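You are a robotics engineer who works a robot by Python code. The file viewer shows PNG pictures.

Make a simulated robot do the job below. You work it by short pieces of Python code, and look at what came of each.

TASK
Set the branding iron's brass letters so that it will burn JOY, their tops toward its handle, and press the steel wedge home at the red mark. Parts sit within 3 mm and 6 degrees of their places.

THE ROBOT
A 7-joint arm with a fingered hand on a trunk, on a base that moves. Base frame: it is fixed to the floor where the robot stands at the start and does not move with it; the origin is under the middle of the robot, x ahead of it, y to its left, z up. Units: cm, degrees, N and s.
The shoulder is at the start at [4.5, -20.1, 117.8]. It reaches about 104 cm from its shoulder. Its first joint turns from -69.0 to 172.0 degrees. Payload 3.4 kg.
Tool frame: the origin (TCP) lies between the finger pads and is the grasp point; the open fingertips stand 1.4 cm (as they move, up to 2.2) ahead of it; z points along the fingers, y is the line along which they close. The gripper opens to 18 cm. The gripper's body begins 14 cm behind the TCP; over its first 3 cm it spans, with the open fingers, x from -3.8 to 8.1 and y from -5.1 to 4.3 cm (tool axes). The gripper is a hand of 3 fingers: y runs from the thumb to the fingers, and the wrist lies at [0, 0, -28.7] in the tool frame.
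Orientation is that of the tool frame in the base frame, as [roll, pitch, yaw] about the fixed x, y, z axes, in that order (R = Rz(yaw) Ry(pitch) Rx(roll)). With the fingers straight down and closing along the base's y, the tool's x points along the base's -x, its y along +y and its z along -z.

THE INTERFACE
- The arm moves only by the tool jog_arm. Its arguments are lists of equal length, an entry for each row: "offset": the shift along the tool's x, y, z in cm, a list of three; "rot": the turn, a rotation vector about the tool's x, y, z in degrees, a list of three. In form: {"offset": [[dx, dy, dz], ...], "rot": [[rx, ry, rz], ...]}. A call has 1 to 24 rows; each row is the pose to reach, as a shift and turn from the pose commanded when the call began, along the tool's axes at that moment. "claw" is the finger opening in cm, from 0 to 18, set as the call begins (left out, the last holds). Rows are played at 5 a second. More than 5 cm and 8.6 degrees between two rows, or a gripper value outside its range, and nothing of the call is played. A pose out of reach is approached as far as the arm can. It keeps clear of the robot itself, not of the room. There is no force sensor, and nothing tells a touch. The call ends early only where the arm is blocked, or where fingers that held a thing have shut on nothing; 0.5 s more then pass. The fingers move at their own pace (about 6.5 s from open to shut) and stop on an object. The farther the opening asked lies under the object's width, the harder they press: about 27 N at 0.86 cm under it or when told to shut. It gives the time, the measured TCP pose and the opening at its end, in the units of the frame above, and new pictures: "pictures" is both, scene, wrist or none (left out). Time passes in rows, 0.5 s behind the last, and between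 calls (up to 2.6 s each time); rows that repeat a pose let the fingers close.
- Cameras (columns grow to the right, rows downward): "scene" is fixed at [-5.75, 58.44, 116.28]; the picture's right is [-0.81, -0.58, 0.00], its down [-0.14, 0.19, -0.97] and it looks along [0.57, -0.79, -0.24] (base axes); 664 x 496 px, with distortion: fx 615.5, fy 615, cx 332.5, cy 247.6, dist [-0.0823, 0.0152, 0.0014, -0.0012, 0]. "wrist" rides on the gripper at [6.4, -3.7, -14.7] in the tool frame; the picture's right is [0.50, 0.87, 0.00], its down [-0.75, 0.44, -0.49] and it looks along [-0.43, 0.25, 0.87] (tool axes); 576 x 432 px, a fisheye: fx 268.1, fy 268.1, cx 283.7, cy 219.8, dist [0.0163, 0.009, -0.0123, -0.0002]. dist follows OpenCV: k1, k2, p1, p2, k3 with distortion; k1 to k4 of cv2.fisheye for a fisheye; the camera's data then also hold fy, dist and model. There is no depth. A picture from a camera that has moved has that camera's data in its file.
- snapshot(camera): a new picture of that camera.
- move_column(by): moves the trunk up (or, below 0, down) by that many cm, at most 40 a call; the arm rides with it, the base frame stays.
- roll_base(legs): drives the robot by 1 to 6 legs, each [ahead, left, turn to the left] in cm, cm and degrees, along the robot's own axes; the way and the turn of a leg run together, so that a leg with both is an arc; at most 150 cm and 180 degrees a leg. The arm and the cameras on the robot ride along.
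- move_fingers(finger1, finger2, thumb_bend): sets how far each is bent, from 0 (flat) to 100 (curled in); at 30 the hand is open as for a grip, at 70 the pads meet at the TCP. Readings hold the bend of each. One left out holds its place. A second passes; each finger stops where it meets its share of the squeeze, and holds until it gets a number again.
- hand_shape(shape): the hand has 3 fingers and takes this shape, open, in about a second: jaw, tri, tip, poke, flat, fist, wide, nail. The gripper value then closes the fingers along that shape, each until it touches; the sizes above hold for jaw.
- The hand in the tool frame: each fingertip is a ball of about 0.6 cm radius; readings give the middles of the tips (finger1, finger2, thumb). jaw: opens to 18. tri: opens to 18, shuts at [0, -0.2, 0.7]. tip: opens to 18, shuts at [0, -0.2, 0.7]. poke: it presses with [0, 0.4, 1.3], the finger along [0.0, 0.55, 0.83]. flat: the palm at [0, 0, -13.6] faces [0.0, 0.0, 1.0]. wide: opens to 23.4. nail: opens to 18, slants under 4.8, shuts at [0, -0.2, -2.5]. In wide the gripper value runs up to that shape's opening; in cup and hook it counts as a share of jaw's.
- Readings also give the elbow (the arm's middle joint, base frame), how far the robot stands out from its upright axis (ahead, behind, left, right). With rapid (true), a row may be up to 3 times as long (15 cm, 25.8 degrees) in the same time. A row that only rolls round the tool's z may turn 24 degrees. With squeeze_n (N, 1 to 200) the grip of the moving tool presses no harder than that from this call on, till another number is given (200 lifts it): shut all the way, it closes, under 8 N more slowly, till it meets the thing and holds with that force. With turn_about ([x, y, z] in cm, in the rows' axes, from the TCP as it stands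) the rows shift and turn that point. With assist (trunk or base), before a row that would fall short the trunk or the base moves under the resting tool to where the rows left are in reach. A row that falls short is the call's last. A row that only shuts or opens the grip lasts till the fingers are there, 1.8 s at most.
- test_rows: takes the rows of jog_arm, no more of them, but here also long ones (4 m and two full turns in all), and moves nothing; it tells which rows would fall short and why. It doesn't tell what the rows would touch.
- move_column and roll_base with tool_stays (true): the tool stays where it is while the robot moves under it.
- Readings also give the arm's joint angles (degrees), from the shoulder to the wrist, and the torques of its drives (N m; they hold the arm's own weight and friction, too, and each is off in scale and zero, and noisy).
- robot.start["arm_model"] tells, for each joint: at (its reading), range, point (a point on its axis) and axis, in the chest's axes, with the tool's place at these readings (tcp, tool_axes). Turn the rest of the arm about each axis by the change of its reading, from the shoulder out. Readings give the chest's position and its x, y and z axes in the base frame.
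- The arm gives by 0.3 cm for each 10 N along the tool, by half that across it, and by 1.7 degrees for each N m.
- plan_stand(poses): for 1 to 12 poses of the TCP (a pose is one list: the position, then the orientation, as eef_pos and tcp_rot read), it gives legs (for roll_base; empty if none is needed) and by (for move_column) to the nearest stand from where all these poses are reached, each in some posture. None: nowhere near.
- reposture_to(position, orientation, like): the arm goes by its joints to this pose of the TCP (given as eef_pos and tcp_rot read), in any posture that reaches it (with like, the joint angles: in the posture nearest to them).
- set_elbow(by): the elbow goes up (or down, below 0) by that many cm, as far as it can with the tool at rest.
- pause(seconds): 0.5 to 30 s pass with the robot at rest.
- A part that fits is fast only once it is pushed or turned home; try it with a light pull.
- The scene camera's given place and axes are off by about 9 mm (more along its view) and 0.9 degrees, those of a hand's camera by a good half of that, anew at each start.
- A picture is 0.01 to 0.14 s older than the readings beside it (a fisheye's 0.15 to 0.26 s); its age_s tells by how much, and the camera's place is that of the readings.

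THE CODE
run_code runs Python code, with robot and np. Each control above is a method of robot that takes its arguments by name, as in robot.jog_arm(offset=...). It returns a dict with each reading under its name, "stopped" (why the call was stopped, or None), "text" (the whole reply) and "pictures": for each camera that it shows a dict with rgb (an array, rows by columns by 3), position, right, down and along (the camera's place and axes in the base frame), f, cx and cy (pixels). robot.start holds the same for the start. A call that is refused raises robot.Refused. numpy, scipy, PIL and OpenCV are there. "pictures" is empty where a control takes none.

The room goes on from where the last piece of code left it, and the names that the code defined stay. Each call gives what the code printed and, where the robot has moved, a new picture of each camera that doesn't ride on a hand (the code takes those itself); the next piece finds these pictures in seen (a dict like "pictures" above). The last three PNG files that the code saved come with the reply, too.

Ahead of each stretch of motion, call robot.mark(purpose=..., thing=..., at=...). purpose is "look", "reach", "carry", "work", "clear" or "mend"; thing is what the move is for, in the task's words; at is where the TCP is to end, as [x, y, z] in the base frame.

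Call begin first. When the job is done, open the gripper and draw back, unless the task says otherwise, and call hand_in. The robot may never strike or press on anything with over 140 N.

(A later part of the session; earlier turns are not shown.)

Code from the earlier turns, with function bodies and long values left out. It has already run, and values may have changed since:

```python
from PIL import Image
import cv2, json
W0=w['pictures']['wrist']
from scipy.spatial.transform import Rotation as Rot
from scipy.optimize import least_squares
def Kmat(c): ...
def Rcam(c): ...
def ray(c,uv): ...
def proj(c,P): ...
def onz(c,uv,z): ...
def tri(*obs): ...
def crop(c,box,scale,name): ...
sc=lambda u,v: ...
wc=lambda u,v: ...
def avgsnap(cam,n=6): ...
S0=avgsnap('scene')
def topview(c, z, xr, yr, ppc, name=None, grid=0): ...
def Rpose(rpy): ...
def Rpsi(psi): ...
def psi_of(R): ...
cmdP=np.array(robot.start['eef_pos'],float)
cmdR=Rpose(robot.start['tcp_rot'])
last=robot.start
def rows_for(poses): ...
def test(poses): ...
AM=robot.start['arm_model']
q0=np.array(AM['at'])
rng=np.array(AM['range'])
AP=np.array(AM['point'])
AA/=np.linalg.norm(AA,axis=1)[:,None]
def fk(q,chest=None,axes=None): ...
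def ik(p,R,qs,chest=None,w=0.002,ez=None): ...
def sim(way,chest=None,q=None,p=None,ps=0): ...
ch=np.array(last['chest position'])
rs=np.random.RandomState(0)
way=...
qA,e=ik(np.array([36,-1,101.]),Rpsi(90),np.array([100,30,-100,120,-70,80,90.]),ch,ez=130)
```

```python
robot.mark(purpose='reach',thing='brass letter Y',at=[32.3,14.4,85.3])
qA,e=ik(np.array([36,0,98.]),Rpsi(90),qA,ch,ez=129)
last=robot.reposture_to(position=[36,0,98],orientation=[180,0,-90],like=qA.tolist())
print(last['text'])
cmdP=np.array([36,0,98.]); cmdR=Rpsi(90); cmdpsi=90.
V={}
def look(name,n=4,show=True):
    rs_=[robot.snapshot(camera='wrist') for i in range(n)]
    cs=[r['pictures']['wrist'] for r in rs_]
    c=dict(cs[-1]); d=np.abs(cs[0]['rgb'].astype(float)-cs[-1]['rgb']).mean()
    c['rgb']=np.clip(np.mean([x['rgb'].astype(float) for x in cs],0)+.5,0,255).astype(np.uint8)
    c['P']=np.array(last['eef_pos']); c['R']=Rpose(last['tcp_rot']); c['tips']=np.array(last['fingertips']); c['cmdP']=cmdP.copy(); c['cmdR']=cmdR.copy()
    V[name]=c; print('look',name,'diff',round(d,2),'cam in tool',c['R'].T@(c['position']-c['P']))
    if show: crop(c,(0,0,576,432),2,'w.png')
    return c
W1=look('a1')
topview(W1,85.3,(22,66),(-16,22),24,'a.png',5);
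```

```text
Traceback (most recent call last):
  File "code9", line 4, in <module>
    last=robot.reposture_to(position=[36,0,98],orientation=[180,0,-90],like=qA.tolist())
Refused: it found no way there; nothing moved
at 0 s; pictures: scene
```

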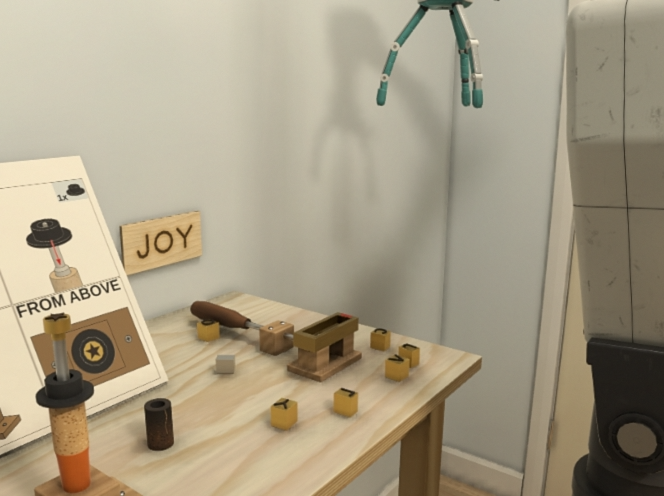

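```python
V={}
def look(name,n=4,show=True):
    rs_=[robot.snapshot(camera='wrist') for i in range(n)]
    cs=[r['pictures']['wrist'] for r in rs_]
    c=dict(cs[-1]); d=np.abs(cs[0]['rgb'].astype(float)-cs[-1]['rgb']).mean()
    c['rgb']=np.clip(np.mean([x['rgb'].astype(float) for x in cs],0)+.5,0,255).astype(np.uint8)
    c['P']=np.array(last['eef_pos']); c['R']=Rpose(last['tcp_rot']); c['tips']=np.array(last['fingertips']); c['cmdP']=cmdP.copy(); c['cmdR']=cmdR.copy()
    V[name]=c; print('look',name,'diff',round(d,2),'cam in tool',c['R'].T@(c['position']-c['P']))
    if show: crop(c,(0,0,576,432),2,'w.png')
    return c
ok=False
for p,ez in (([36,-1,102.],130),([36,-1,102.],120),([37,-3,106.],130)):
    qA,e=ik(np.array(p),Rpsi(90),qA,ch,ez=ez)
    try:
        last=robot.reposture_to(position=p,orientation=[180,0,-90],like=qA.tolist()); ok=True; break
    except robot.Refused as ex: print(p,qA,ex)
if ok:
    print(last['text']); cmdP=np.array(p); cmdR=Rpsi(90); cmdpsi=90.
    W1=look('a1'); topview(W1,85.3,(22,66),(-16,22),24,'a.png',5)
```

```text
[36, -1, 102.0] [115.61  30.37 -92.17 116.96 -70.26  89.39  86.15] it found no way there; nothing moved
[36, -1, 102.0] [ 96.87  27.06 -71.45 116.45 -79.4  106.52  91.23] it found no way there; nothing moved
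[37, -3, 106.0] [115.57  33.21 -86.81 114.55 -68.09  95.76  82.95] it found no way there; nothing moved
at 0 s; pictures: scene
```

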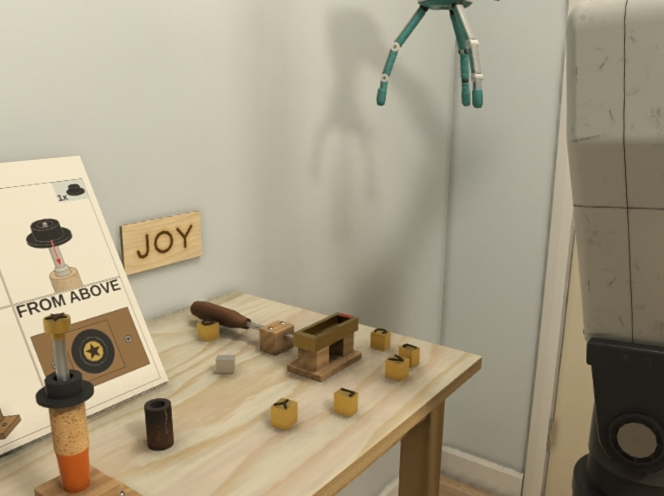

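```python
def pathinfo(q):
    p0=fk(q0)[0]; p1=fk(q)[0]; u=(p1-p0)/np.linalg.norm(p1-p0); T=[];D=[]
    for s_ in np.linspace(0,1,21):
        P_,R_,pts=fk(q0+(q-q0)*s_); T.append(np.degrees(np.arccos(-R_[2,2]))); D.append(np.linalg.norm(P_-(p0+(p1-p0)*s_)))
    return round(max(T),1),round(max(D),1)
for p in ([36,-1,102.],[32,14,100.],[38,-15,108.]):
    for ez in (105,115,125,135,145):
        q,e=ik(np.array(p),Rpsi(90),np.array([100,30,-100,120,-70,80,90.]),ch,ez=ez); print(p,ez,q.round(0),round(e,2),pathinfo(q))
def simbase(bx,by,h):
    Rz=Rot.from_euler('z',-h,degrees=True).as_matrix()
    print('base',bx,by,h,'tcp rides to',Rz.T@cmdP+[bx,by,0])
    sim([((Rz@(np.array(p)-[bx,by,0])).round(1),ps-h) for p,ps in [([36,0,98],90)]+way],ch)
simbase(-14,6,45); simbase(-12,10,35)
```

```text
code11:5: RuntimeWarning: invalid value encountered in arccos
  P_,R_,pts=fk(q0+(q-q0)*s_); T.append(np.degrees(np.arccos(-R_[2,2]))); D.append(np.linalg.norm(P_-(p0+(p1-p0)*s_)))
[36, -1, 102.0] 105 [ 88.  24. -62. 116. -84. 115.  93.] 0.15 (np.float64(nan), np.float64(13.9))
[36, -1, 102.0] 115 [ 89.  24. -62. 116. -84. 115.  93.] 0.0 (np.float64(nan), np.float64(13.9))
[36, -1, 102.0] 125 [106.  29. -82. 117. -75.  98.  89.] 0.0 (np.float64(nan), np.float64(12.2))
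[36, -1, 102.0] 135 [ 126.   30. -103.  117.  -65.   81.   82.] 0.0 (np.float64(nan), np.float64(10.6))
[36, -1, 102.0] 145 [ 146.   24. -126.  119.  -51.   63.   70.] 0.0 (np.float64(nan), np.float64(11.0))
[32, 14, 100.0] 105 [ 87.  -1. -66. 105. -92. 115. 103.] 0.12 (np.float64(nan), np.float64(18.5))
[32, 14, 100.0] 115 [ 89.   0. -68. 105. -90. 113. 104.] 0.0 (np.float64(nan), np.float64(18.1))
[32, 14, 100.0] 125 [105.   5. -83. 105. -78.  95. 102.] 0.0 (np.float64(nan), np.float64(15.8))
[32, 14, 100.0] 135 [122.   5. -99. 106. -65.  78.  96.] 0.0 (np.float64(nan), np.float64(13.8))
[32, 14, 100.0] 145 [ 142.    1. -117.  108.  -46.   59.   82.] 0.0 (np.float64(nan), np.float64(14.4))
[38, -15, 108.0] 105 [ 97.  48. -62. 117. -74. 115.  74.] 0.22 (np.float64(nan), np.float64(11.0))
[38, -15, 108.0] 115 [ 98.  48. -63. 117. -73. 115.  74.] 0.08 (np.float64(nan), np.float64(11.0))
[38, -15, 108.0] 125 [109.  51. -76. 117. -70. 107.  71.] 0.0 (np.float64(nan), np.float64(10.7))
[38, -15, 108.0] 135 [ 138.   51. -111.  118.  -61.   90.   62.] 0.0 (np.float64(nan), np.float64(9.7))
[38, -15, 108.0] 145 [ 163.   41. -143.  120.  -48.   73.   49.] 0.0 (np.float64(nan), np.float64(10.1))
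base -14 6 45 tcp rides to [ 38.4   10.57 115.59]
[ 31.1 -39.6  98. ] 45 [ 37. 113. -31. 125. -72.  82.  67.] 0.0 [ -0. -56. 131.]
[ 38.7 -26.8  85.3] 148 [  43.   65.  -35.  124. -103.  105.  -11.] 0.0 [ 18. -54. 105.]
[ 33.7 -39.4  90. ] 45 [ 35. 102. -35. 123. -84.  80.  71.] 0.0 [  4. -58. 124.]
[ 47.4 -52.   85.3] 25 [ 41.  79. -32.  87. -99.  94.  68.] 0.0 [ 12. -57. 112.]
[ 32.3 -40.8  90. ] 45 [ 38. 106. -42. 124. -82.  77.  68.] 0.0 [  2. -58. 126.]
[ 21.6 -39.5  85.3] 215 [  46.  121.  -65.  138.  -89.   60. -102.] 0.0 [ -6. -55. 132.]
[ 30.9 -42.2  90. ] 45 [ 36. 112. -43. 124. -79.  71.  64.] 0.0 [  0. -56. 130.]
[ 44.8 -40.3  85. ] 78 [  42.   76.  -34.  105. -100.   96.   34.] 0.0 [ 13. -57. 110.]
[ 29.5 -43.6  90. ] 45 [ 42. 115. -50. 125. -79.  71.  61.] 0.0 [ -2. -56. 130.]
base -12 10 35 tcp rides to [ 40.4    5.41 115.59]
[ 33.6 -35.7  98. ] 55 [ 20. 105.  -9. 125. -74.  87.  67.] 0.0 [  5. -57. 128.]
[ 38.8 -21.8  85.3] 158 [-41. 130.  28. 124. -79.  55. -12.] 0.0 [ 25. -48. 134.]
[ 36.1 -35.1  90. ] 55 [ -4. 114.  -5. 124. -76.  65.  67.] 0.0 [ 10. -55. 133.]
[ 51.8 -45.1  85.3] 35 [-38. 122.  12.  88. -61.  59.  61.] 0.0 [ 21. -52. 131.]
[ 35.  -36.7  90. ] 55 [  3. 116. -14. 124. -75.  63.  63.] 0.0 [  8. -55. 134.]
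[ 24.2 -37.3  85.3] 225 [  25.  120.  -47.  138.  -86.   54. -106.] 0.0 [  1. -55. 135.]
[ 33.8 -38.3  90. ] 55 [  2. 130. -24. 125. -65.  48.  53.] 0.0 [  9. -50. 141.]
[ 47.2 -34.   85. ] 88 [-34. 132.   7. 106. -61.  48.  25.] 0.0 [ 23. -48. 136.]
[ 32.7 -40.   90. ] 55 [  4. 132. -30. 125. -63.  46.  48.] 0.0 [  8. -49. 142.]
at 0 s; pictures: none, as the robot has not moved
```

```python
ok=False
for p,ez in (([35,2,100.],137),([35,2,100.],145),([36,2,110.],142),([34,8,100.],None),([34,8,110.],None)):
    kw={}
    if ez:
        qA,e=ik(np.array(p),Rpsi(90),np.array([100,30,-100,120,-70,80,90.]),ch,ez=ez); kw['like']=qA.tolist()
    try:
        last=robot.reposture_to(position=p,orientation=[180,0,-90],**kw); ok=True; break
    except robot.Refused as ex: print(p,ez,ex)
if ok:
    print(p,ez,last['text']); cmdP=np.array(p); cmdR=Rpsi(90); cmdpsi=90.
    W1=look('a1'); topview(W1,85.3,(22,66),(-16,22),24,'a.png',5)
```

```text
[35, 2, 100.0] 137 it found no way there; nothing moved
[35, 2, 100.0] 145 it found no way there; nothing moved
[36, 2, 110.0] 142 it found no way there; nothing moved
[34, 8, 100.0] None it found no way there; nothing moved
[34, 8, 110.0] None it found no way there; nothing moved
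at 0 s; pictures: scene
```

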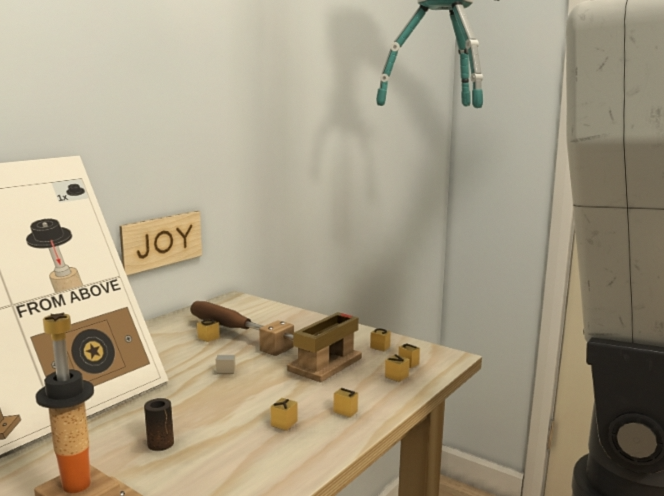

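```python
def pathinfo(q):
    p0=fk(q0)[0]; p1=fk(q)[0]; T=[];D=[];Z=[]
    for s_ in np.linspace(0,1,21):
        P_,R_,pts=fk(q0+(q-q0)*s_); T.append(np.degrees(np.arccos(min(1,-R_[2,2])))); D.append(np.linalg.norm(P_-(p0+(p1-p0)*s_))); Z.append(P_[2])
    return round(float(max(T)),1),round(float(max(D)),1),round(float(min(Z)),1)
for p in ([34,-1,100.],[30,-10,100.],[30,-20,102.],[30,-30,102.],[35,-30,100.]):
    for ez in (112,120,130):
        q,e=ik(np.array(p),Rpsi(60),np.array([80,50,-70,120,-70,80,90.]),ch,ez=ez); print(p,ez,q.round(0),round(e,2),pathinfo(q))
for bx,by,h in ((-14,6,45),(-12,10,35)):
    Rz=Rot.from_euler('z',-h,degrees=True).as_matrix()
    ww=[([36,0,98],90),([32.3,14.4,85.3],193),([37.7,2,90],90),([56.3,2.8,85.3],70),([37.7,0,90],90),([29.2,-6.7,85.3],200),([37.7,-2,90],90),([46.2,9.2,85],123),([37.7,-4,90],90)]
    test([(Rz@(np.array(p)-[bx,by,0]),Rpsi(ps-h)) for p,ps in ww])
```

```text
[34, -1, 100.0] 112 [ 86.  23. -62. 120. -85. 115. 126.] 0.02 (27.1, 13.6, 98.7)
[34, -1, 100.0] 120 [ 97.  28. -74. 120. -80. 103. 124.] 0.0 (29.4, 12.4, 100.0)
[34, -1, 100.0] 130 [116.  30. -94. 121. -71.  86. 120.] 0.0 (35.0, 10.9, 100.0)
[30, -10, 100.0] 112 [ 83.  38. -57. 133. -79. 115. 125.] 0.02 (22.5, 10.1, 99.7)
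[30, -10, 100.0] 120 [ 97.  44. -72. 133. -75. 103. 122.] 0.0 (24.1, 9.4, 100.0)
[30, -10, 100.0] 130 [121.  46. -98. 134. -69.  86. 115.] 0.0 (29.5, 8.5, 100.0)
[30, -20, 102.0] 112 [ 82.  59. -50. 135. -73. 115. 107.] 0.04 (15.8, 8.3, 101.9)
[30, -20, 102.0] 120 [ 98.  65. -69. 135. -71. 106. 103.] 0.0 (17.4, 8.3, 102.0)
[30, -20, 102.0] 130 [ 140.   66. -115.  135.  -66.   89.   96.] 0.0 (25.7, 8.4, 102.0)
[30, -30, 102.0] 112 [ 59.  79. -27. 132. -75. 115.  83.] 0.04 (6.6, 6.5, 102.0)
[30, -30, 102.0] 120 [107.  85. -78. 132. -73. 106.  80.] 0.0 (11.2, 8.9, 102.0)
[30, -30, 102.0] 130 [ 170.   82. -145.  132.  -71.   99.   77.] 0.16 (22.8, 10.8, 101.7)
[35, -30, 100.0] 112 [ 62.  74. -34. 125. -83. 115.  79.] 0.02 (7.0, 8.5, 100.0)
[35, -30, 100.0] 120 [105.  80. -82. 126. -78. 103.  77.] 0.0 (12.1, 10.1, 100.0)
[35, -30, 100.0] 130 [ 163.   75. -147.  126.  -73.   90.   73.] 0.05 (24.8, 10.7, 99.6)
every row is in reach
fingertips at the last pose, as now bent (base frame): [[20.1, -45.9, 89.5], [31.8, -34.1, 89.5], [36.1, -50.2, 89.5]]
every row is in reach
fingertips at the last pose, as now bent (base frame): [[23.8, -43.8, 89.5], [33.3, -30.2, 89.5], [40.4, -45.2, 89.5]]
at 0 s; pictures: scene
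```

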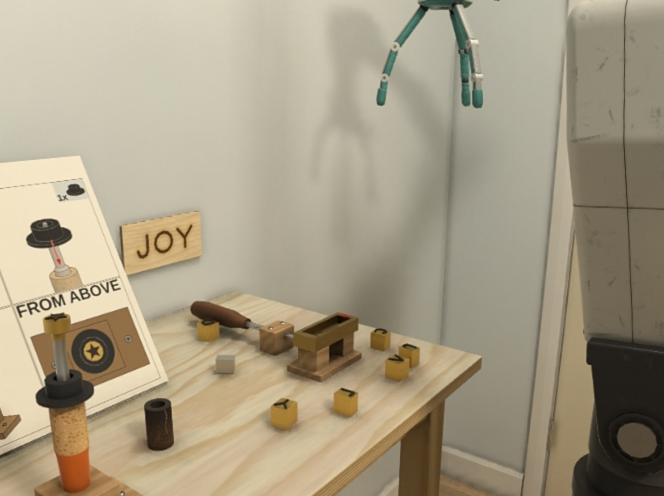

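```python
ok=False
for p,ez,ps in (([34,-1,100.],116,90),([31,-10,101.],116,75),([31,-18,102.],116,60),([31,-25,103.],116,50)):
    qA,e=ik(np.array(p),Rpsi(ps),np.array([80,50,-70,120,-70,80,90.]),ch,ez=ez)
    try:
        last=robot.reposture_to(position=p,orientation=[180,0,ps-180],like=qA.tolist()); ok=True; break
    except robot.Refused as ex: print(p,ez,ex,pathinfo(qA))
if ok:
    print(p,ez,last['text']); cmdP=np.array(p); cmdR=Rpsi(ps); cmdpsi=float(ps)
    W1=look('a1'); topview(W1,85.3,(22,66),(-16,22),24,'a.png',5)
```

```text
[34, -1, 100.0] 116 it found no way there; nothing moved (27.8, 13.1, 99.4)
[31, -10, 101.0] 116 t: 4.7
eef_pos: [31.02, -10.09, 101.06]
tcp_rot: [179.8, 0.0, -104.9]
grip_width: 18.01
shape: jaw
bend: [30.0, 30.0, 30.0]
fingertips: [[8.25, 4.79, 0.76], [-8.29, 4.85, 0.66], [0.01, -9.64, 0.71]]
joint angles: [93.6, 41.0, -66.6, 131.2, -75.3, 107.5, 107.2]
joint torques: [17.49, 0.87, 6.9, -0.66, 0.89, -0.01, 0.05]
elbow: [35.7, -43.11, 118.15]
trunk travel left (down, up): [-28.6, 25.6]
robot x, y, heading: [0.17, 0.08, 0.3]
stands out: [44.6, 25.5, 23.6, 51.4]
chest position: [2.86, -0.39, 117.87]
chest axes: [[0.9961, 0.0004, -0.0879], [0.0, 1.0, 0.0037], [0.0879, -0.0037, 0.9961]]
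look a1 diff 12.75 cam in tool [  6.35  -3.61 -14.73]
at 5 s; pictures: scene, w.png, a.png
```

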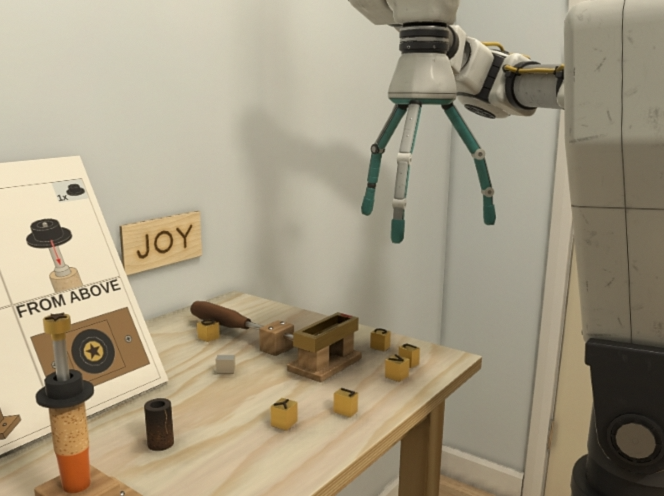

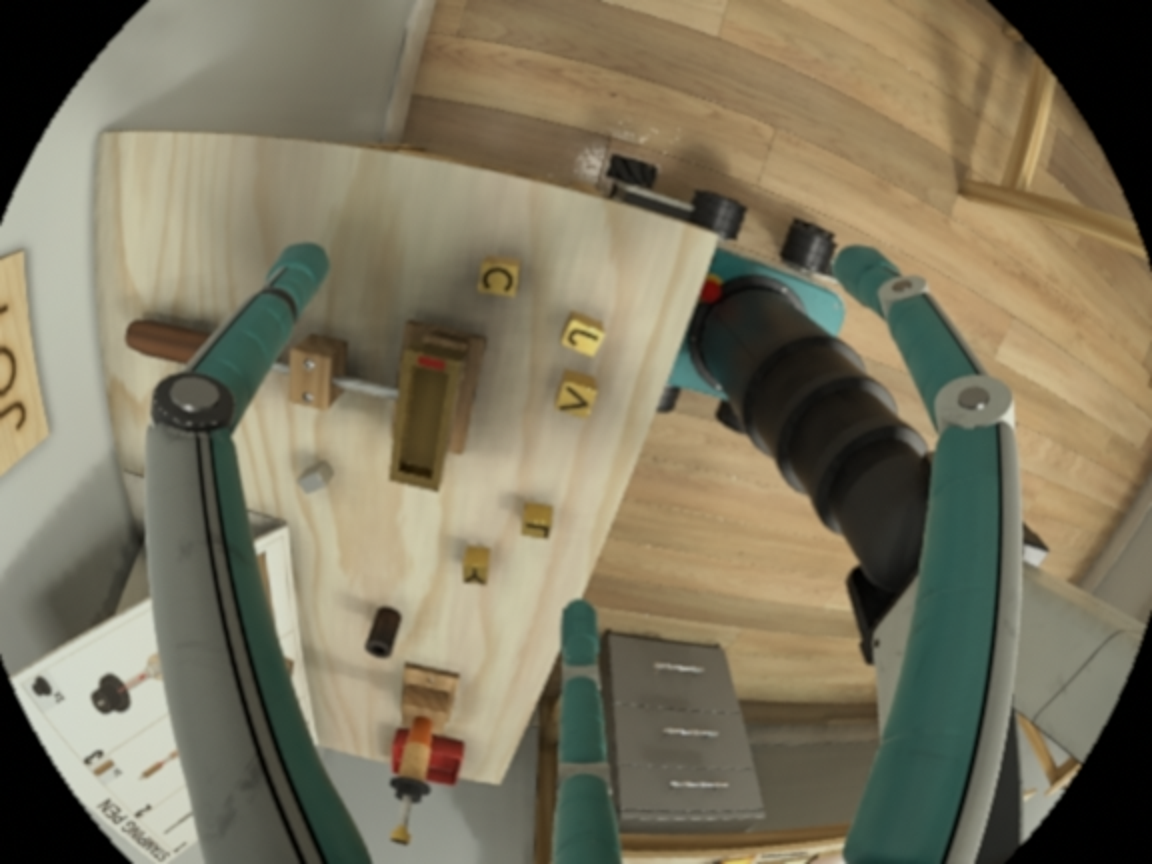

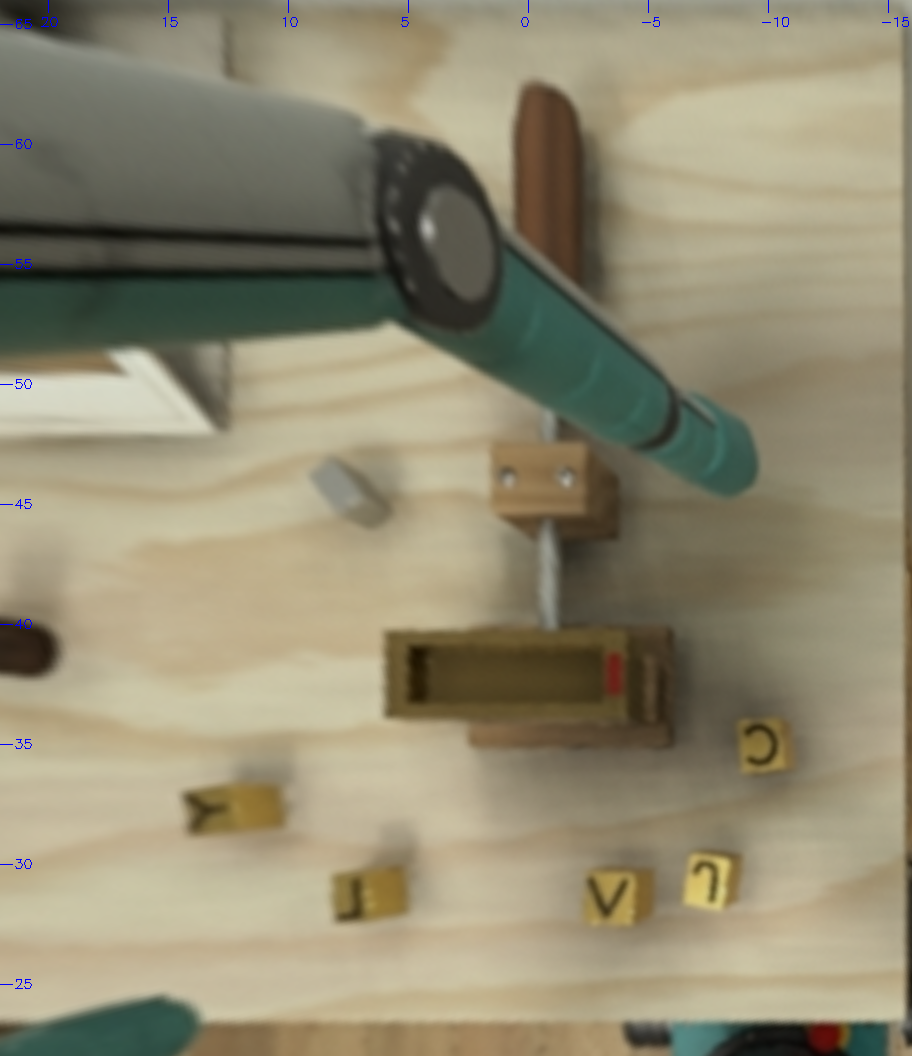

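```python
W1=look('a1',show=False); S1=seen['scene']; S1['P']=W1['P']; S1['R']=W1['R']; S1['tips']=W1['tips']
def brief(r):
    print({k:r[k] for k in ['stopped','t','eef_pos','tcp_rot','grip_width','bend','fingertips','joint angles','joint torques']})
    print(' err',np.array(r['eef_pos'])-cmdP,'rot err',Rot.from_matrix(Rpose(r['tcp_rot'])@cmdR.T).as_rotvec(degrees=True))
def plan(wps,step=3.0,astep=8.0,smooth=True,minrows=1):
    pts=[np.r_[cmdP,cmdpsi]]+[np.r_[np.array(p,float),ps] for p,ps in wps]
    pts=np.array(pts)
    if smooth and len(pts)>2:
        for it in range(3):
            new=[pts[0]]
            for i in range(len(pts)-1):
                if i>0: new.append(.75*pts[i]+.25*pts[i+1])
                if i<len(pts)-2: new.append(.25*pts[i]+.75*pts[i+1])
            new.append(pts[-1]); pts=np.array(new)
    d=np.diff(pts,axis=0); L=np.maximum(np.linalg.norm(d[:,:3],axis=1)/step,np.abs(d[:,3])/astep); cs=np.r_[0,np.cumsum(L)]
    n=max(minrows,1)
    while True:
        v=np.ones(n)
        if n>=3: v[0]=.6; v[-1]=.45
        if n>=6: v[-2]=.8
        if v.sum()>=cs[-1]: break
        n+=1
    s_=np.cumsum(v)/v.sum()*cs[-1]
    return np.array([np.interp(s_,cs,pts[:,k]) for k in range(4)]).T
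def play(rows,**kw):
    global cmdP,cmdR,cmdpsi,last
    for i in range(0,len(rows),24):
        ch_=rows[i:i+24]; o,r=rows_for([(x[:3],Rpsi(x[3])) for x in ch_])
        last=robot.jog_arm(offset=o,rot=r,**kw); kw.pop('claw',None)
        cmdP=ch_[-1][:3].copy(); cmdpsi=float(ch_[-1][3]); cmdR=Rpsi(cmdpsi)
        if last['stopped']: print(last['text']); break
    brief(last); return last
def go(wps,step=3.0,astep=8.0,smooth=True,minrows=1,**kw):
    return play(plan(wps,step,astep,smooth,minrows),**kw)
test([([36,0,94],Rpsi(110)),([32.3,13.6,85.3],Rpsi(190)),([37.7,2,90],Rpsi(90))])
go([([35.5,-0.5,94],110)],minrows=14,claw=4.5)
W2=look('a2'); 
```

```text
look a1 diff 6.32 cam in tool [  6.35  -3.61 -14.73]
every row is in reach
fingertips at the last pose, as now bent (base frame): [[32.9, -6.3, 89.3], [32.9, 10.3, 89.3], [47.3, 2.0, 89.3]]
{'stopped': None, 't': 7.9, 'eef_pos': [35.33, -0.41, 94.13], 'tcp_rot': [179.8, 0.2, -69.9], 'grip_width': 4.53, 'bend': [60.0, 60.0, 60.0], 'fingertips': [[2.49, 1.37, 0.64], [-2.49, 1.42, 0.76], [0.02, -2.92, 0.75]], 'joint angles': [93.1, 27.5, -80.0, 120.1, -86.6, 98.7, 72.7], 'joint torques': [19.31, 0.74, 8.14, 0.43, 0.77, -0.03, -0.05]}
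 err [-0.17  0.09  0.13] rot err [0.12 0.26 0.1 ]
look a2 diff 8.78 cam in tool [  6.58  -3.6  -14.7 ]
at 8 s; pictures: scene, w.png
```

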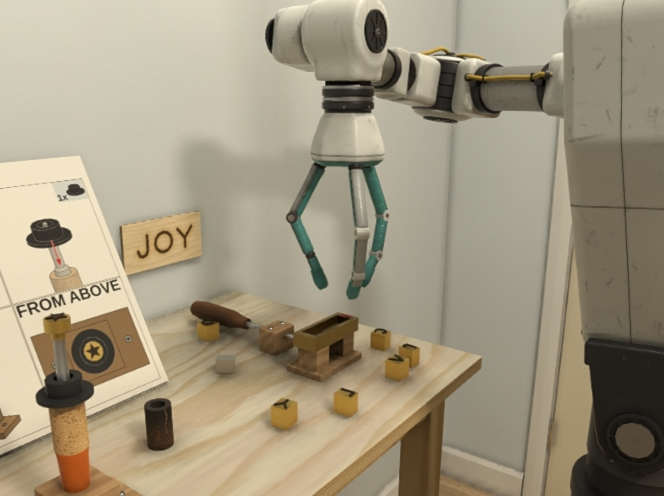

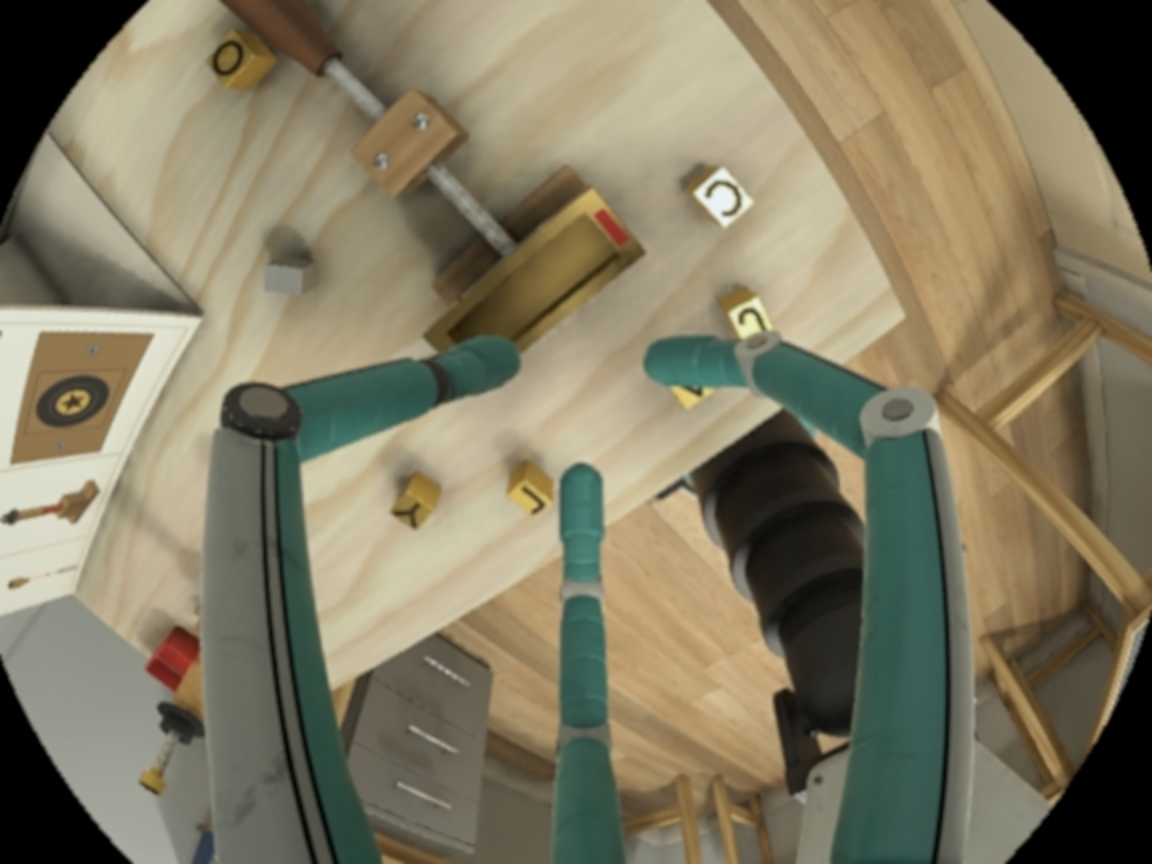

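```python
cs=[robot.snapshot(camera='wrist')['pictures']['wrist'] for i in range(6)]
for c in cs: print(c['position'],c['along'],c['age_s'],c['rgb'].mean(),np.abs(c['rgb'].astype(float)-cs[-1]['rgb']).mean())
W2=look('a2',show=False); S2=avgsnap('scene'); S2['P']=W2['P']; S2['R']=W2['R']; S2['tips']=W2['tips']
crop(W2,(200,70,340,190),8,'a.png')
crop(W1,(180,150,260,255),10,'b.png')
print(W2['R'].T@Rcam(W2)*100, W1['R'].T@Rcam(W1)*100)
im=cv2.resize(W2['rgb'],None,fx=4,fy=4,interpolation=cv2.INTER_CUBIC)
def drawball(im,c,Pb,s,r=.6,o=(0,0),col=(255,0,0)):
    d=Pb-c['position']; d/=np.linalg.norm(d); a=np.cross(d,[1,0,0.]); a/=np.linalg.norm(a); b=np.cross(d,a)
    t=np.linspace(0,2*np.pi,40); uv=proj(c,Pb+r*(np.outer(np.cos(t),a)+np.outer(np.sin(t),b)))
    cv2.polylines(im,[np.round(((uv-o+.5)*s-.5)*16).astype(np.int32)],True,col,1,cv2.LINE_AA,4)
for t in W2['tips']: drawball(im,W2,W2['P']+W2['R']@t,4)
Image.fromarray(im[500:1200,700:1700]).save('c.png')
```

```text
[ 41.04  -5.38 108.79] [-0.38  0.32 -0.87] 0.207 110.91055142961248 7.365081661522634
[ 41.04  -5.38 108.79] [-0.38  0.32 -0.87] 0.207 110.8191751864712 7.456203382201646
[ 41.04  -5.38 108.79] [-0.38  0.32 -0.87] 0.207 112.73584855109739 5.541609064214677
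[ 41.04  -5.38 108.79] [-0.38  0.32 -0.87] 0.207 117.19590326003086 1.236237032750343
[ 41.04  -5.38 108.79] [-0.38  0.32 -0.87] 0.207 115.25559145661866 3.03442081404321
[ 41.04  -5.38 108.79] [-0.38  0.32 -0.87] 0.207 118.25365842549725 0.0
look a2 diff 5.56 cam in tool [  6.58  -3.6  -14.7 ]
noise 1.1063990354480597
[[ 49.78 -75.38 -42.89]
 [ 86.73  43.31  24.55]
 [  0.07 -49.42  86.94]] [[ 49.99 -75.34 -42.72]
 [ 86.61  43.44  24.72]
 [ -0.07 -49.36  86.97]]
at 8 s; pictures: a.png, b.png, c.png
```

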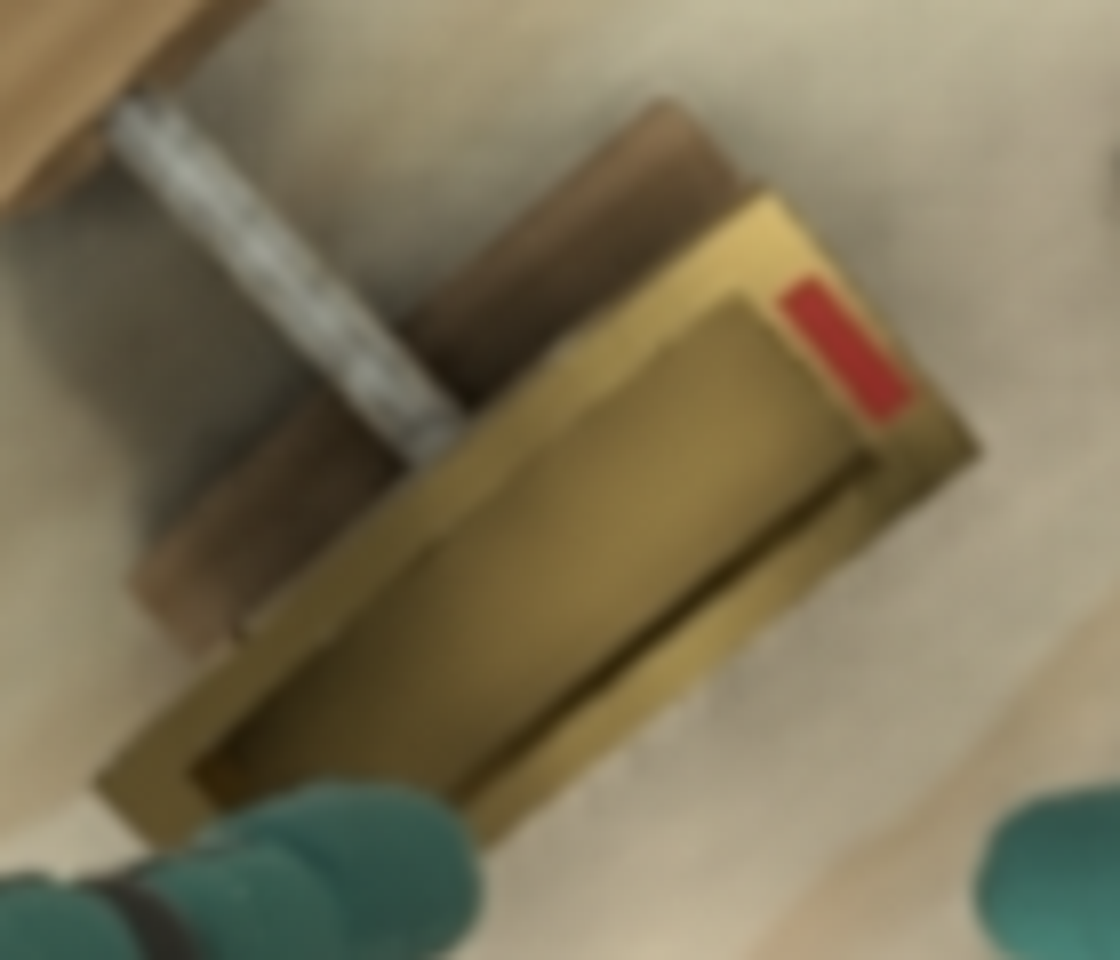

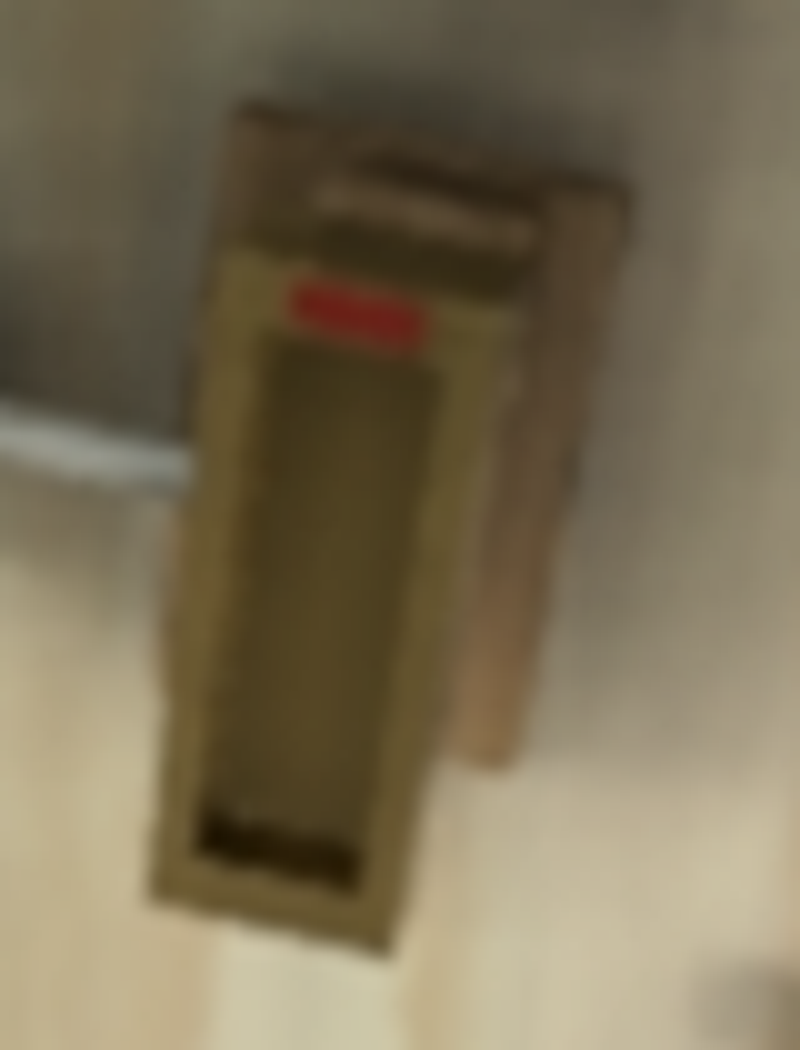

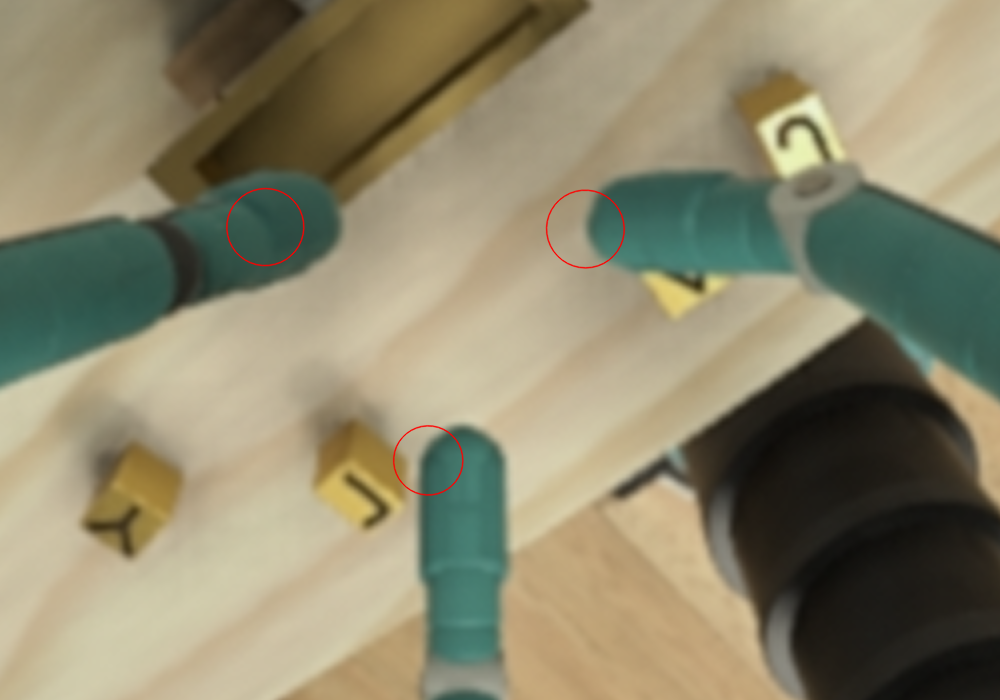

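```python
def tile(items,half=16,s=10,name='a.png',cols=3):
    ims=[]
    for c,uv in items:
        x0,y0=int(round(uv[0]))-half,int(round(uv[1]))-half
        im=np.array(Image.fromarray(c['rgb']).crop((x0,y0,x0+2*half,y0+2*half)).resize((2*half*s,2*half*s),Image.BICUBIC))
        for k in range(2*half):
            if (x0+k)%5==0: cv2.line(im,(k*s+s//2,0),(k*s+s//2,8),(255,0,0),1); cv2.putText(im,str(x0+k),(k*s-8,20),0,.38,(255,0,0),1)
            if (y0+k)%5==0: cv2.line(im,(0,k*s+s//2),(8,k*s+s//2),(255,0,0),1); cv2.putText(im,str(y0+k),(9,k*s+9),0,.38,(255,0,0),1)
        if len(uv)>2: cv2.circle(im,(int((uv[0]-x0+.5)*s),int((uv[1]-y0+.5)*s)),int(uv[2]*s),(255,0,0),1,cv2.LINE_AA)
        ims.append(im)
    while len(ims)%cols: ims.append(np.zeros_like(ims[0]))
    Image.fromarray(np.vstack([np.hstack(ims[i:i+cols]) for i in range(0,len(ims),cols)])).save(name)
from scipy.ndimage import map_coordinates, gaussian_filter1d
def samp(c,uv):
    uv=np.asarray(uv); f=c.setdefault('f32',c['rgb'].astype(np.float32))
    sh=uv.shape[:-1]; u=uv.reshape(-1,2)
    return np.stack([map_coordinates(f[...,k],[u[:,1],u[:,0]],order=1,mode='nearest') for k in range(3)],-1).reshape(sh+(3,))
def fittip(c,uv,r,ang,span=80):
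    uv=np.array(uv,float)
    for it in range(3):
        A=np.radians(ang+np.linspace(-span,span,25)); D=np.c_[np.cos(A),np.sin(A)]; t=np.arange(r*.5,r*1.5,.1)
        I=samp(c,uv+D[:,None]*t[None,:,None])[...,0]
        g=gaussian_filter1d(I,6,axis=1,order=1); pts=uv+D*t[g.argmax(1)][:,None]
        x=least_squares(lambda x:np.linalg.norm(pts-x[:2],axis=1)-x[2],np.r_[uv,r],loss='soft_l1',f_scale=.3).x; uv=x[:2]; r=x[2]
    return x
TW2=[fittip(W2,(332,180),10,180),fittip(W2,(290,241),9,-90),fittip(W2,(249,179),10,-15)]
TW1=[fittip(W1,(427,133),10,-130),fittip(W1,(289,308),8,-90),fittip(W1,(153,132),10,-50)]
TS1=[fittip(S1,(489,218),5,85),fittip(S1,(397,237),5,90),fittip(S1,(366,209),5,105)]
TS2=[None,fittip(S2,(352,293),5,105),fittip(S2,(322,283),5,65)]
print(TW2,TW1,TS1,TS2)
tile([(W2,t) for t in TW2]+[(W1,t) for t in TW1]+[(S1,t) for t in TS1]+[(S2,t) for t in TS2[1:]],s=9,cols=4)
```

```text
[array([332.81, 180.4 ,  11.4 ]), array([290.25, 241.82,  10.56]), array([248.77, 180.54,  10.79])] [array([428.95, 134.21,  12.38]), array([289.02, 307.89,   8.38]), array([152.49, 132.  ,  11.4 ])] [array([489.05, 218.97,   5.93]), array([396.57, 236.68,   6.36]), array([366.19, 209.7 ,   5.29])] [None, array([352.02, 292.77,   6.27]), array([321.28, 282.61,   6.17])]
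at 8 s; pictures: a.png
```

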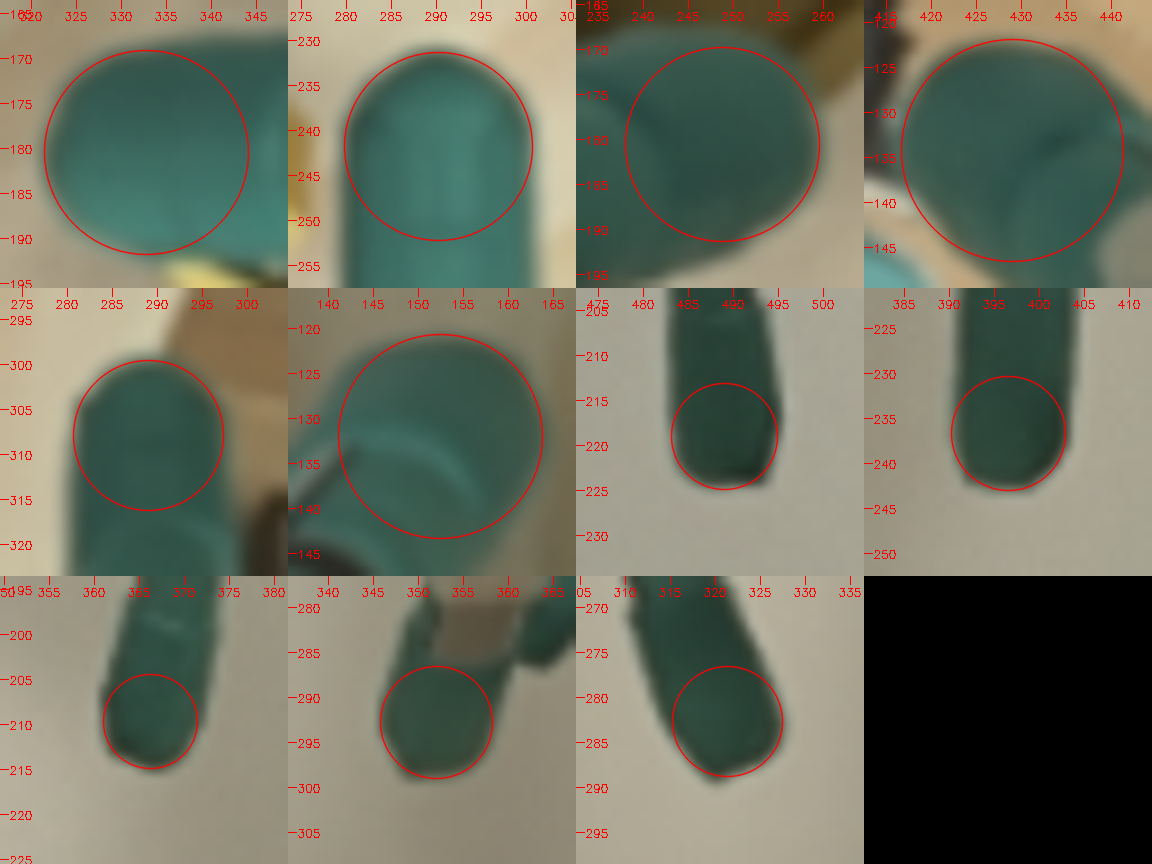

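```python
W0['P']=np.array(robot.start['eef_pos']); W0['R']=Rpose(robot.start['tcp_rot']); W0['tips']=W1['tips']; V['a0']=W0
cN=np.array([6.41,-3.7,-14.7]); _a=np.radians(29.6); _r=np.array([.5,np.sqrt(.75),0]); _h=np.array([-np.sqrt(.75),.5,0])
RN=np.array([_r,_h*np.cos(_a)-np.array([0,0,np.sin(_a)]),_h*np.sin(_a)+np.array([0,0,np.cos(_a)])]).T
V['s0']=S0; V['s1']=S1; V['s2']=S2
cp=lambda o,s,u,v:(o[0]+(u+.5)/s-.5,o[1]+(v+.5)/s-.5)
rv=lambda v:cv2.Rodrigues(np.radians(np.asarray(v,float)))[0]
X={'wc':np.zeros(6),'sc':np.zeros(6),'zt':np.array([83.]),'Ld':np.array([2.2,2.0,2.2]),'Wd':np.array([2.2,1.4,1.8]),
   'H':np.array([37.8,-.8,88.5,0,3.5,9.1,2.3,7.8,1.0,1.6]),
   'Y':np.array([32.3,13.9,100]),'L':np.array([28.6,7.9,0]),'V':np.array([28.6,-3,0]),'J':np.array([29.2,-7.2,170]),'C':np.array([35,-9.5,0]),'O':np.array([56.3,2.6,-20]),'W':np.array([46.1,8.6,33])}
def toolpose(v,X):
    c=V[v]; d=X.get('v_'+v,np.zeros(6)); return c['P']+d[:3], rv(d[3:])@c['R']
def campose(v,X):
    c=V[v]
    if c['model']!='fisheye': return c['position']+X['sc'][:3], rv(X['sc'][3:])@c.setdefault('Rc',Rcam(c))
    P_,R_=toolpose(v,X); return P_+R_@(cN+X['wc'][:3]), R_@rv(X['wc'][3:])@RN
def cam(v):
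    c=dict(V[v]); p,R=campose(v,X); c['position']=p; c['right'],c['down'],c['along']=R.T; return c
SG=np.array([[1,1],[-1,1],[-1,-1],[1,-1]])
def boxc(x,y,zt,yaw,lx,ly,h,tilt=None):
    Rz=rv([0,0,yaw]); top=np.c_[SG*[lx/2,ly/2],np.zeros(4)]
    if tilt is not None: Rz=rv([tilt[0],tilt[1],0])@Rz
    return np.vstack([top,top-[0,0,h]])@Rz.T+[x,y,zt]
FL=np.diag([-1.,1,-1])
def corners(n,X,v=None):
    H=X['H']
    if n=='H': return boxc(*H[:6],H[9])
    if n=='Hi': return boxc(*H[:4],*H[6:9])
    d=X['Wd'] if n[0]=='W' else X['Ld']; p=X[n]
    if '_h' in n:   # held: pose in the upright tool frame
        P_,R_=toolpose(V[v].get('tool',v),X); return boxc(p[0],p[1],p[2],p[3],*d,tilt=p[4:6])@(R_@FL).T+P_
    if '_s' in n: return boxc(p[0],p[1],p[3],p[2],*d)
    return boxc(p[0],p[1],X['zt'][0]+d[2],p[2],*d)
def cray(v,uv):
    c=V[v]; return ray(c,uv)@Rcam(c)
PO=[]; EO={}
def addp(v,fn,uv,sig): PO.append((v,fn,cray(v,uv),sig))
def tipc(r): return np.array([[.866*r,.5*r,.72],[-.866*r,.5*r,.72],[0,-r,.72]])
def tipfn(tv,t): 
    def f(X):
        P_,R_=toolpose(tv,X); return P_+R_@t
    return f
for v,tv,T,r in (('a2','a2',TW2,2.87),('a1','a1',TW1,9.6),('s1','a1',TS1,9.6),('s2','a2',TS2,2.87)):
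    for k in range(3):
        if T[k] is not None: addp(v,tipfn(tv,tipc(r)[k]),T[k][:2],1.5 if v[0]=='a' else 1.)
cf=lambda n,k:(lambda X:corners(n,X)[k])
for k,uv in ((3,(770,190)),(2,(985,452)),(0,(90,782))): addp('a2',cf('H',k),cp((200,70),8,*uv),.7)
for k,uv in ((3,(738,292)),(2,(878,460)),(0,(188,772))): addp('a2',cf('Hi',k),cp((200,70),8,*uv),.7)
for k,uv in ((0,(147,903)),(1,(393,957)),(3,(222,245)),(2,(517,305))): addp('a1',cf('H',k),cp((180,150),10,*uv),.7)
for k,uv in ((0,(163,400)),(1,(425,462)),(2,(945,213)),(3,(697,143)),(5,(422,635))): addp('s0',cf('H',k),cp((280,300),12,*uv),.7)
for k,uv in ((3,(690,183)),(7,(690,275))): addp('s0',cf('Hi',k),cp((280,300),12,*uv),.7)
tf=lambda n:(lambda X:corners(n,X)[:4].mean(0))
for n,a,b,c_ in (('Y',(570,672),(412,513),(475,573)),('L',(880,612),(531,497),(535,526)),('V',(1135,447),None,(574,399)),('J',(1197,386),None,(582,337)),('C',(1053,309),(723,198),(498,279)),('O',(190,262),(229,60),None),('W',(278,437),(285,281),(313,481))):
    addp('s0',tf(n),sc(*a),1.5)
    if b: addp('a2',tf(n),wc(*b),1.5)
    if c_: addp('a1',tf(n),wc(*c_),1.5)
PRI={}
def resid(X):
    out=[X['wc']/[.5,.5,.5,.5,.5,.5],X['sc']/[.9,.9,.9,.9,.9,.9]]; CP={}
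    for k in X:
        if k.startswith('v_'):
            v=k[2:]; c=V[v]
            if 'd2' not in c:
                R2=Rcam(c)@RN.T; c['d2']=np.r_[c['position']-R2@cN-c['P'],Rot.from_matrix(R2@c['R'].T).as_rotvec(degrees=True)]
            sg=np.array([.08,.08,.08,.12,.12,.12]); out+=[X[k]/sg,(X[k]-c['d2'])/sg]
    for k,(m,s_) in PRI.items(): out.append((X[k]-m)/s_)
    def gc(v):
        if v not in CP: CP[v]=campose(v,X)
        return CP[v]
    for v,fn,d,sig in PO:
        p,R=gc(v); q=(fn(X)-p)@R; q/=np.linalg.norm(q); out.append((q-d)*V[v]['f']/sig)
    for (v,n),(ij,D,sig) in EO.items():
        p,R=gc(v); C=(corners(n,X,v)-p)@R; N=np.cross(C[ij[:,0]],C[ij[:,1]]); N/=np.linalg.norm(N,axis=1)[:,None]
        e=(N*D).sum(1)*V[v]['f']; e=np.sign(e)*.5*np.sqrt(np.log1p((e/.5)**2))
        out.append(e/sig)
    return np.concatenate(out)
def solve(keys=None,show=True):
    keys=keys or list(X); sz=np.cumsum([0]+[len(X[k]) for k in keys])
    def un(x):
        Y_=dict(X)
        for i,k in enumerate(keys): Y_[k]=x[sz[i]:sz[i+1]]
        return Y_
    r=least_squares(lambda x:resid(un(x)),np.concatenate([X[k] for k in keys]).astype(float),x_scale='jac',max_nfev=25)
    X.update(un(r.x)); sd=un(np.sqrt(np.abs(np.diag(np.linalg.pinv(r.jac.T@r.jac)))))
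    if show:
        print('rms',np.sqrt(np.mean(r.fun**2)).round(2),len(r.fun))
        for k in (keys if show is True else show): print(k,X[k],'+-',sd[k])
for v in ('a1','a2'): X['v_'+v]=np.zeros(6)
PRI={k:(X[k].copy(),np.array([3,3,10.])) for k in 'YLVJCOW'}
PRI['Ld']=(X['Ld'].copy(),.2); PRI['Wd']=(X['Wd'].copy(),.2)
solve()
```

```text
rms 0.41 201
wc [-0.23 -0.16  0.41  0.37 -0.31  0.28] +- [0.09 0.11 0.1  0.32 0.28 0.23]
sc [ 0.01 -0.59 -0.09  0.33  0.68  0.73] +- [0.45 0.42 0.44 0.28 0.3  0.31]
zt [82.27] +- [0.21]
Ld [2.2  2.   2.18] +- [0.2  0.2  0.16]
Wd [2.2  1.4  1.82] +- [0.2  0.2  0.16]
H [38.09 -0.37 87.61  0.02  3.35  9.15  2.12  7.38  1.1   1.74] +- [0.07 0.08 0.11 0.33 0.05 0.07 0.07 0.08 0.11 0.11]
Y [ 32.82  14.04 100.  ] +- [ 0.16  0.2  10.  ]
L [29.24  7.89 -0.  ] +- [ 0.15  0.17 10.  ]
V [29.22 -2.88  0.  ] +- [ 0.17  0.2  10.  ]
J [ 29.84  -7.03 170.  ] +- [ 0.16  0.19 10.  ]
C [35.61 -9.23  0.  ] +- [ 0.13  0.14 10.  ]
O [ 56.59   2.88 -20.  ] +- [ 0.25  0.19 10.  ]
W [46.65  9.   33.  ] +- [ 0.17  0.18 10.  ]
v_a1 [ 0.01  0.07  0.02 -0.   -0.01  0.  ] +- [0.05 0.05 0.05 0.08 0.08 0.08]
v_a2 [-0.06 -0.12 -0.   -0.01  0.01 -0.1 ] +- [0.05 0.05 0.05 0.08 0.08 0.08]
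at 8 s; pictures: none, as the robot has not moved
```

```python
go([([34,9,93],160),([32.8,13.2,88.6],190)],step=2.5)
def view(name,scene=True,show=True):
    look(name,show=show); X['v_'+name]=np.zeros(6)
    if scene: V['s'+name]=avgsnap('scene',3); V['s'+name]['tool']=name
view('a3')
EDG=[(0,1),(1,2),(2,3),(3,0),(4,5),(5,6),(6,7),(7,4),(0,4),(1,5),(2,6),(3,7)]
FAC=[(0,1,2,3),(4,5,6,7),(0,1,5,4),(1,2,6,5),(2,3,7,6),(3,0,4,7)]
def visedges(v,n):
    C=corners(n,X,v); p,_=campose(v,X); m=C.mean(0)
    if n=='Hi': return [(e,1) for e in EDG[:4]]
    vis=[(C[list(f)].mean(0)-m)@(p-C[list(f)].mean(0))>0 for f in FAC]
    out=[(e,sum(vis[k] for k,f in enumerate(FAC) if e[0] in f and e[1] in f)) for e in EDG]
    return [x for x in out if x[1]]
def overlay(items,name='a.png',size=400,cols=3,margin=6,draw=True):
    ims=[]
    for v,ns in items:
        ns=[ns] if isinstance(ns,str) else ns; c=cam(v)
        uv=np.vstack([proj(c,corners(n,X,v)) for n in ns]); m=(uv.min(0)+uv.max(0))/2; h=(uv.max(0)-uv.min(0)).max()/2+margin
        s=size/(2*h); o=m-h
        im=cv2.warpAffine(c['rgb'],np.array([[s,0,-o[0]*s],[0,s,-o[1]*s]]),(size,size),flags=cv2.INTER_CUBIC)
        for n in (ns if draw else []):
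            C=corners(n,X,v)
            for (i,j),_ in visedges(v,n):
                q=(proj(c,np.linspace(C[i],C[j],8))-o)*s
                cv2.polylines(im,[np.round(q*16).astype(np.int32)],False,(255,0,0),1,cv2.LINE_AA,4)
            if (v,n) in EO:
                for q in (proj(c,c['position']+EO[v,n][1]@Rcam(c).T)-o)*s: cv2.circle(im,(int(q[0]+.5),int(q[1]+.5)),2,(0,80,255),-1)
        cv2.putText(im,v+' '+ns[0],(5,15),0,.5,(0,0,255),1); ims.append(im)
    while len(ims)%cols: ims.append(np.zeros_like(ims[0]))
    Image.fromarray(np.vstack([np.hstack(ims[i:i+cols]) for i in range(0,len(ims),cols)])).save(name)
overlay([(v,n) for n in ('Y',['H','Hi'],'W') for v in ('a1','a2','a3','s0')],cols=4,size=360)
```

```text
{'stopped': None, 't': 10.7, 'eef_pos': [32.82, 13.09, 88.45], 'tcp_rot': [180.0, 0.1, 9.9], 'grip_width': 4.53, 'bend': [60.0, 60.0, 60.0], 'fingertips': [[2.49, 1.37, 0.64], [-2.49, 1.42, 0.76], [0.02, -2.92, 0.75]], 'joint angles': [89.6, 5.6, -86.0, 107.6, -94.0, 95.0, 1.7], 'joint torques': [19.43, 0.55, 8.85, 1.88, 0.78, -0.08, 0.02]}
 err [ 0.02 -0.11 -0.15] rot err [-0.02  0.1  -0.1 ]
look a3 diff 6.57 cam in tool [  6.35  -3.67 -14.83]
noise 1.1075278980653611
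at 11 s; pictures: scene, w.png, a.png
```

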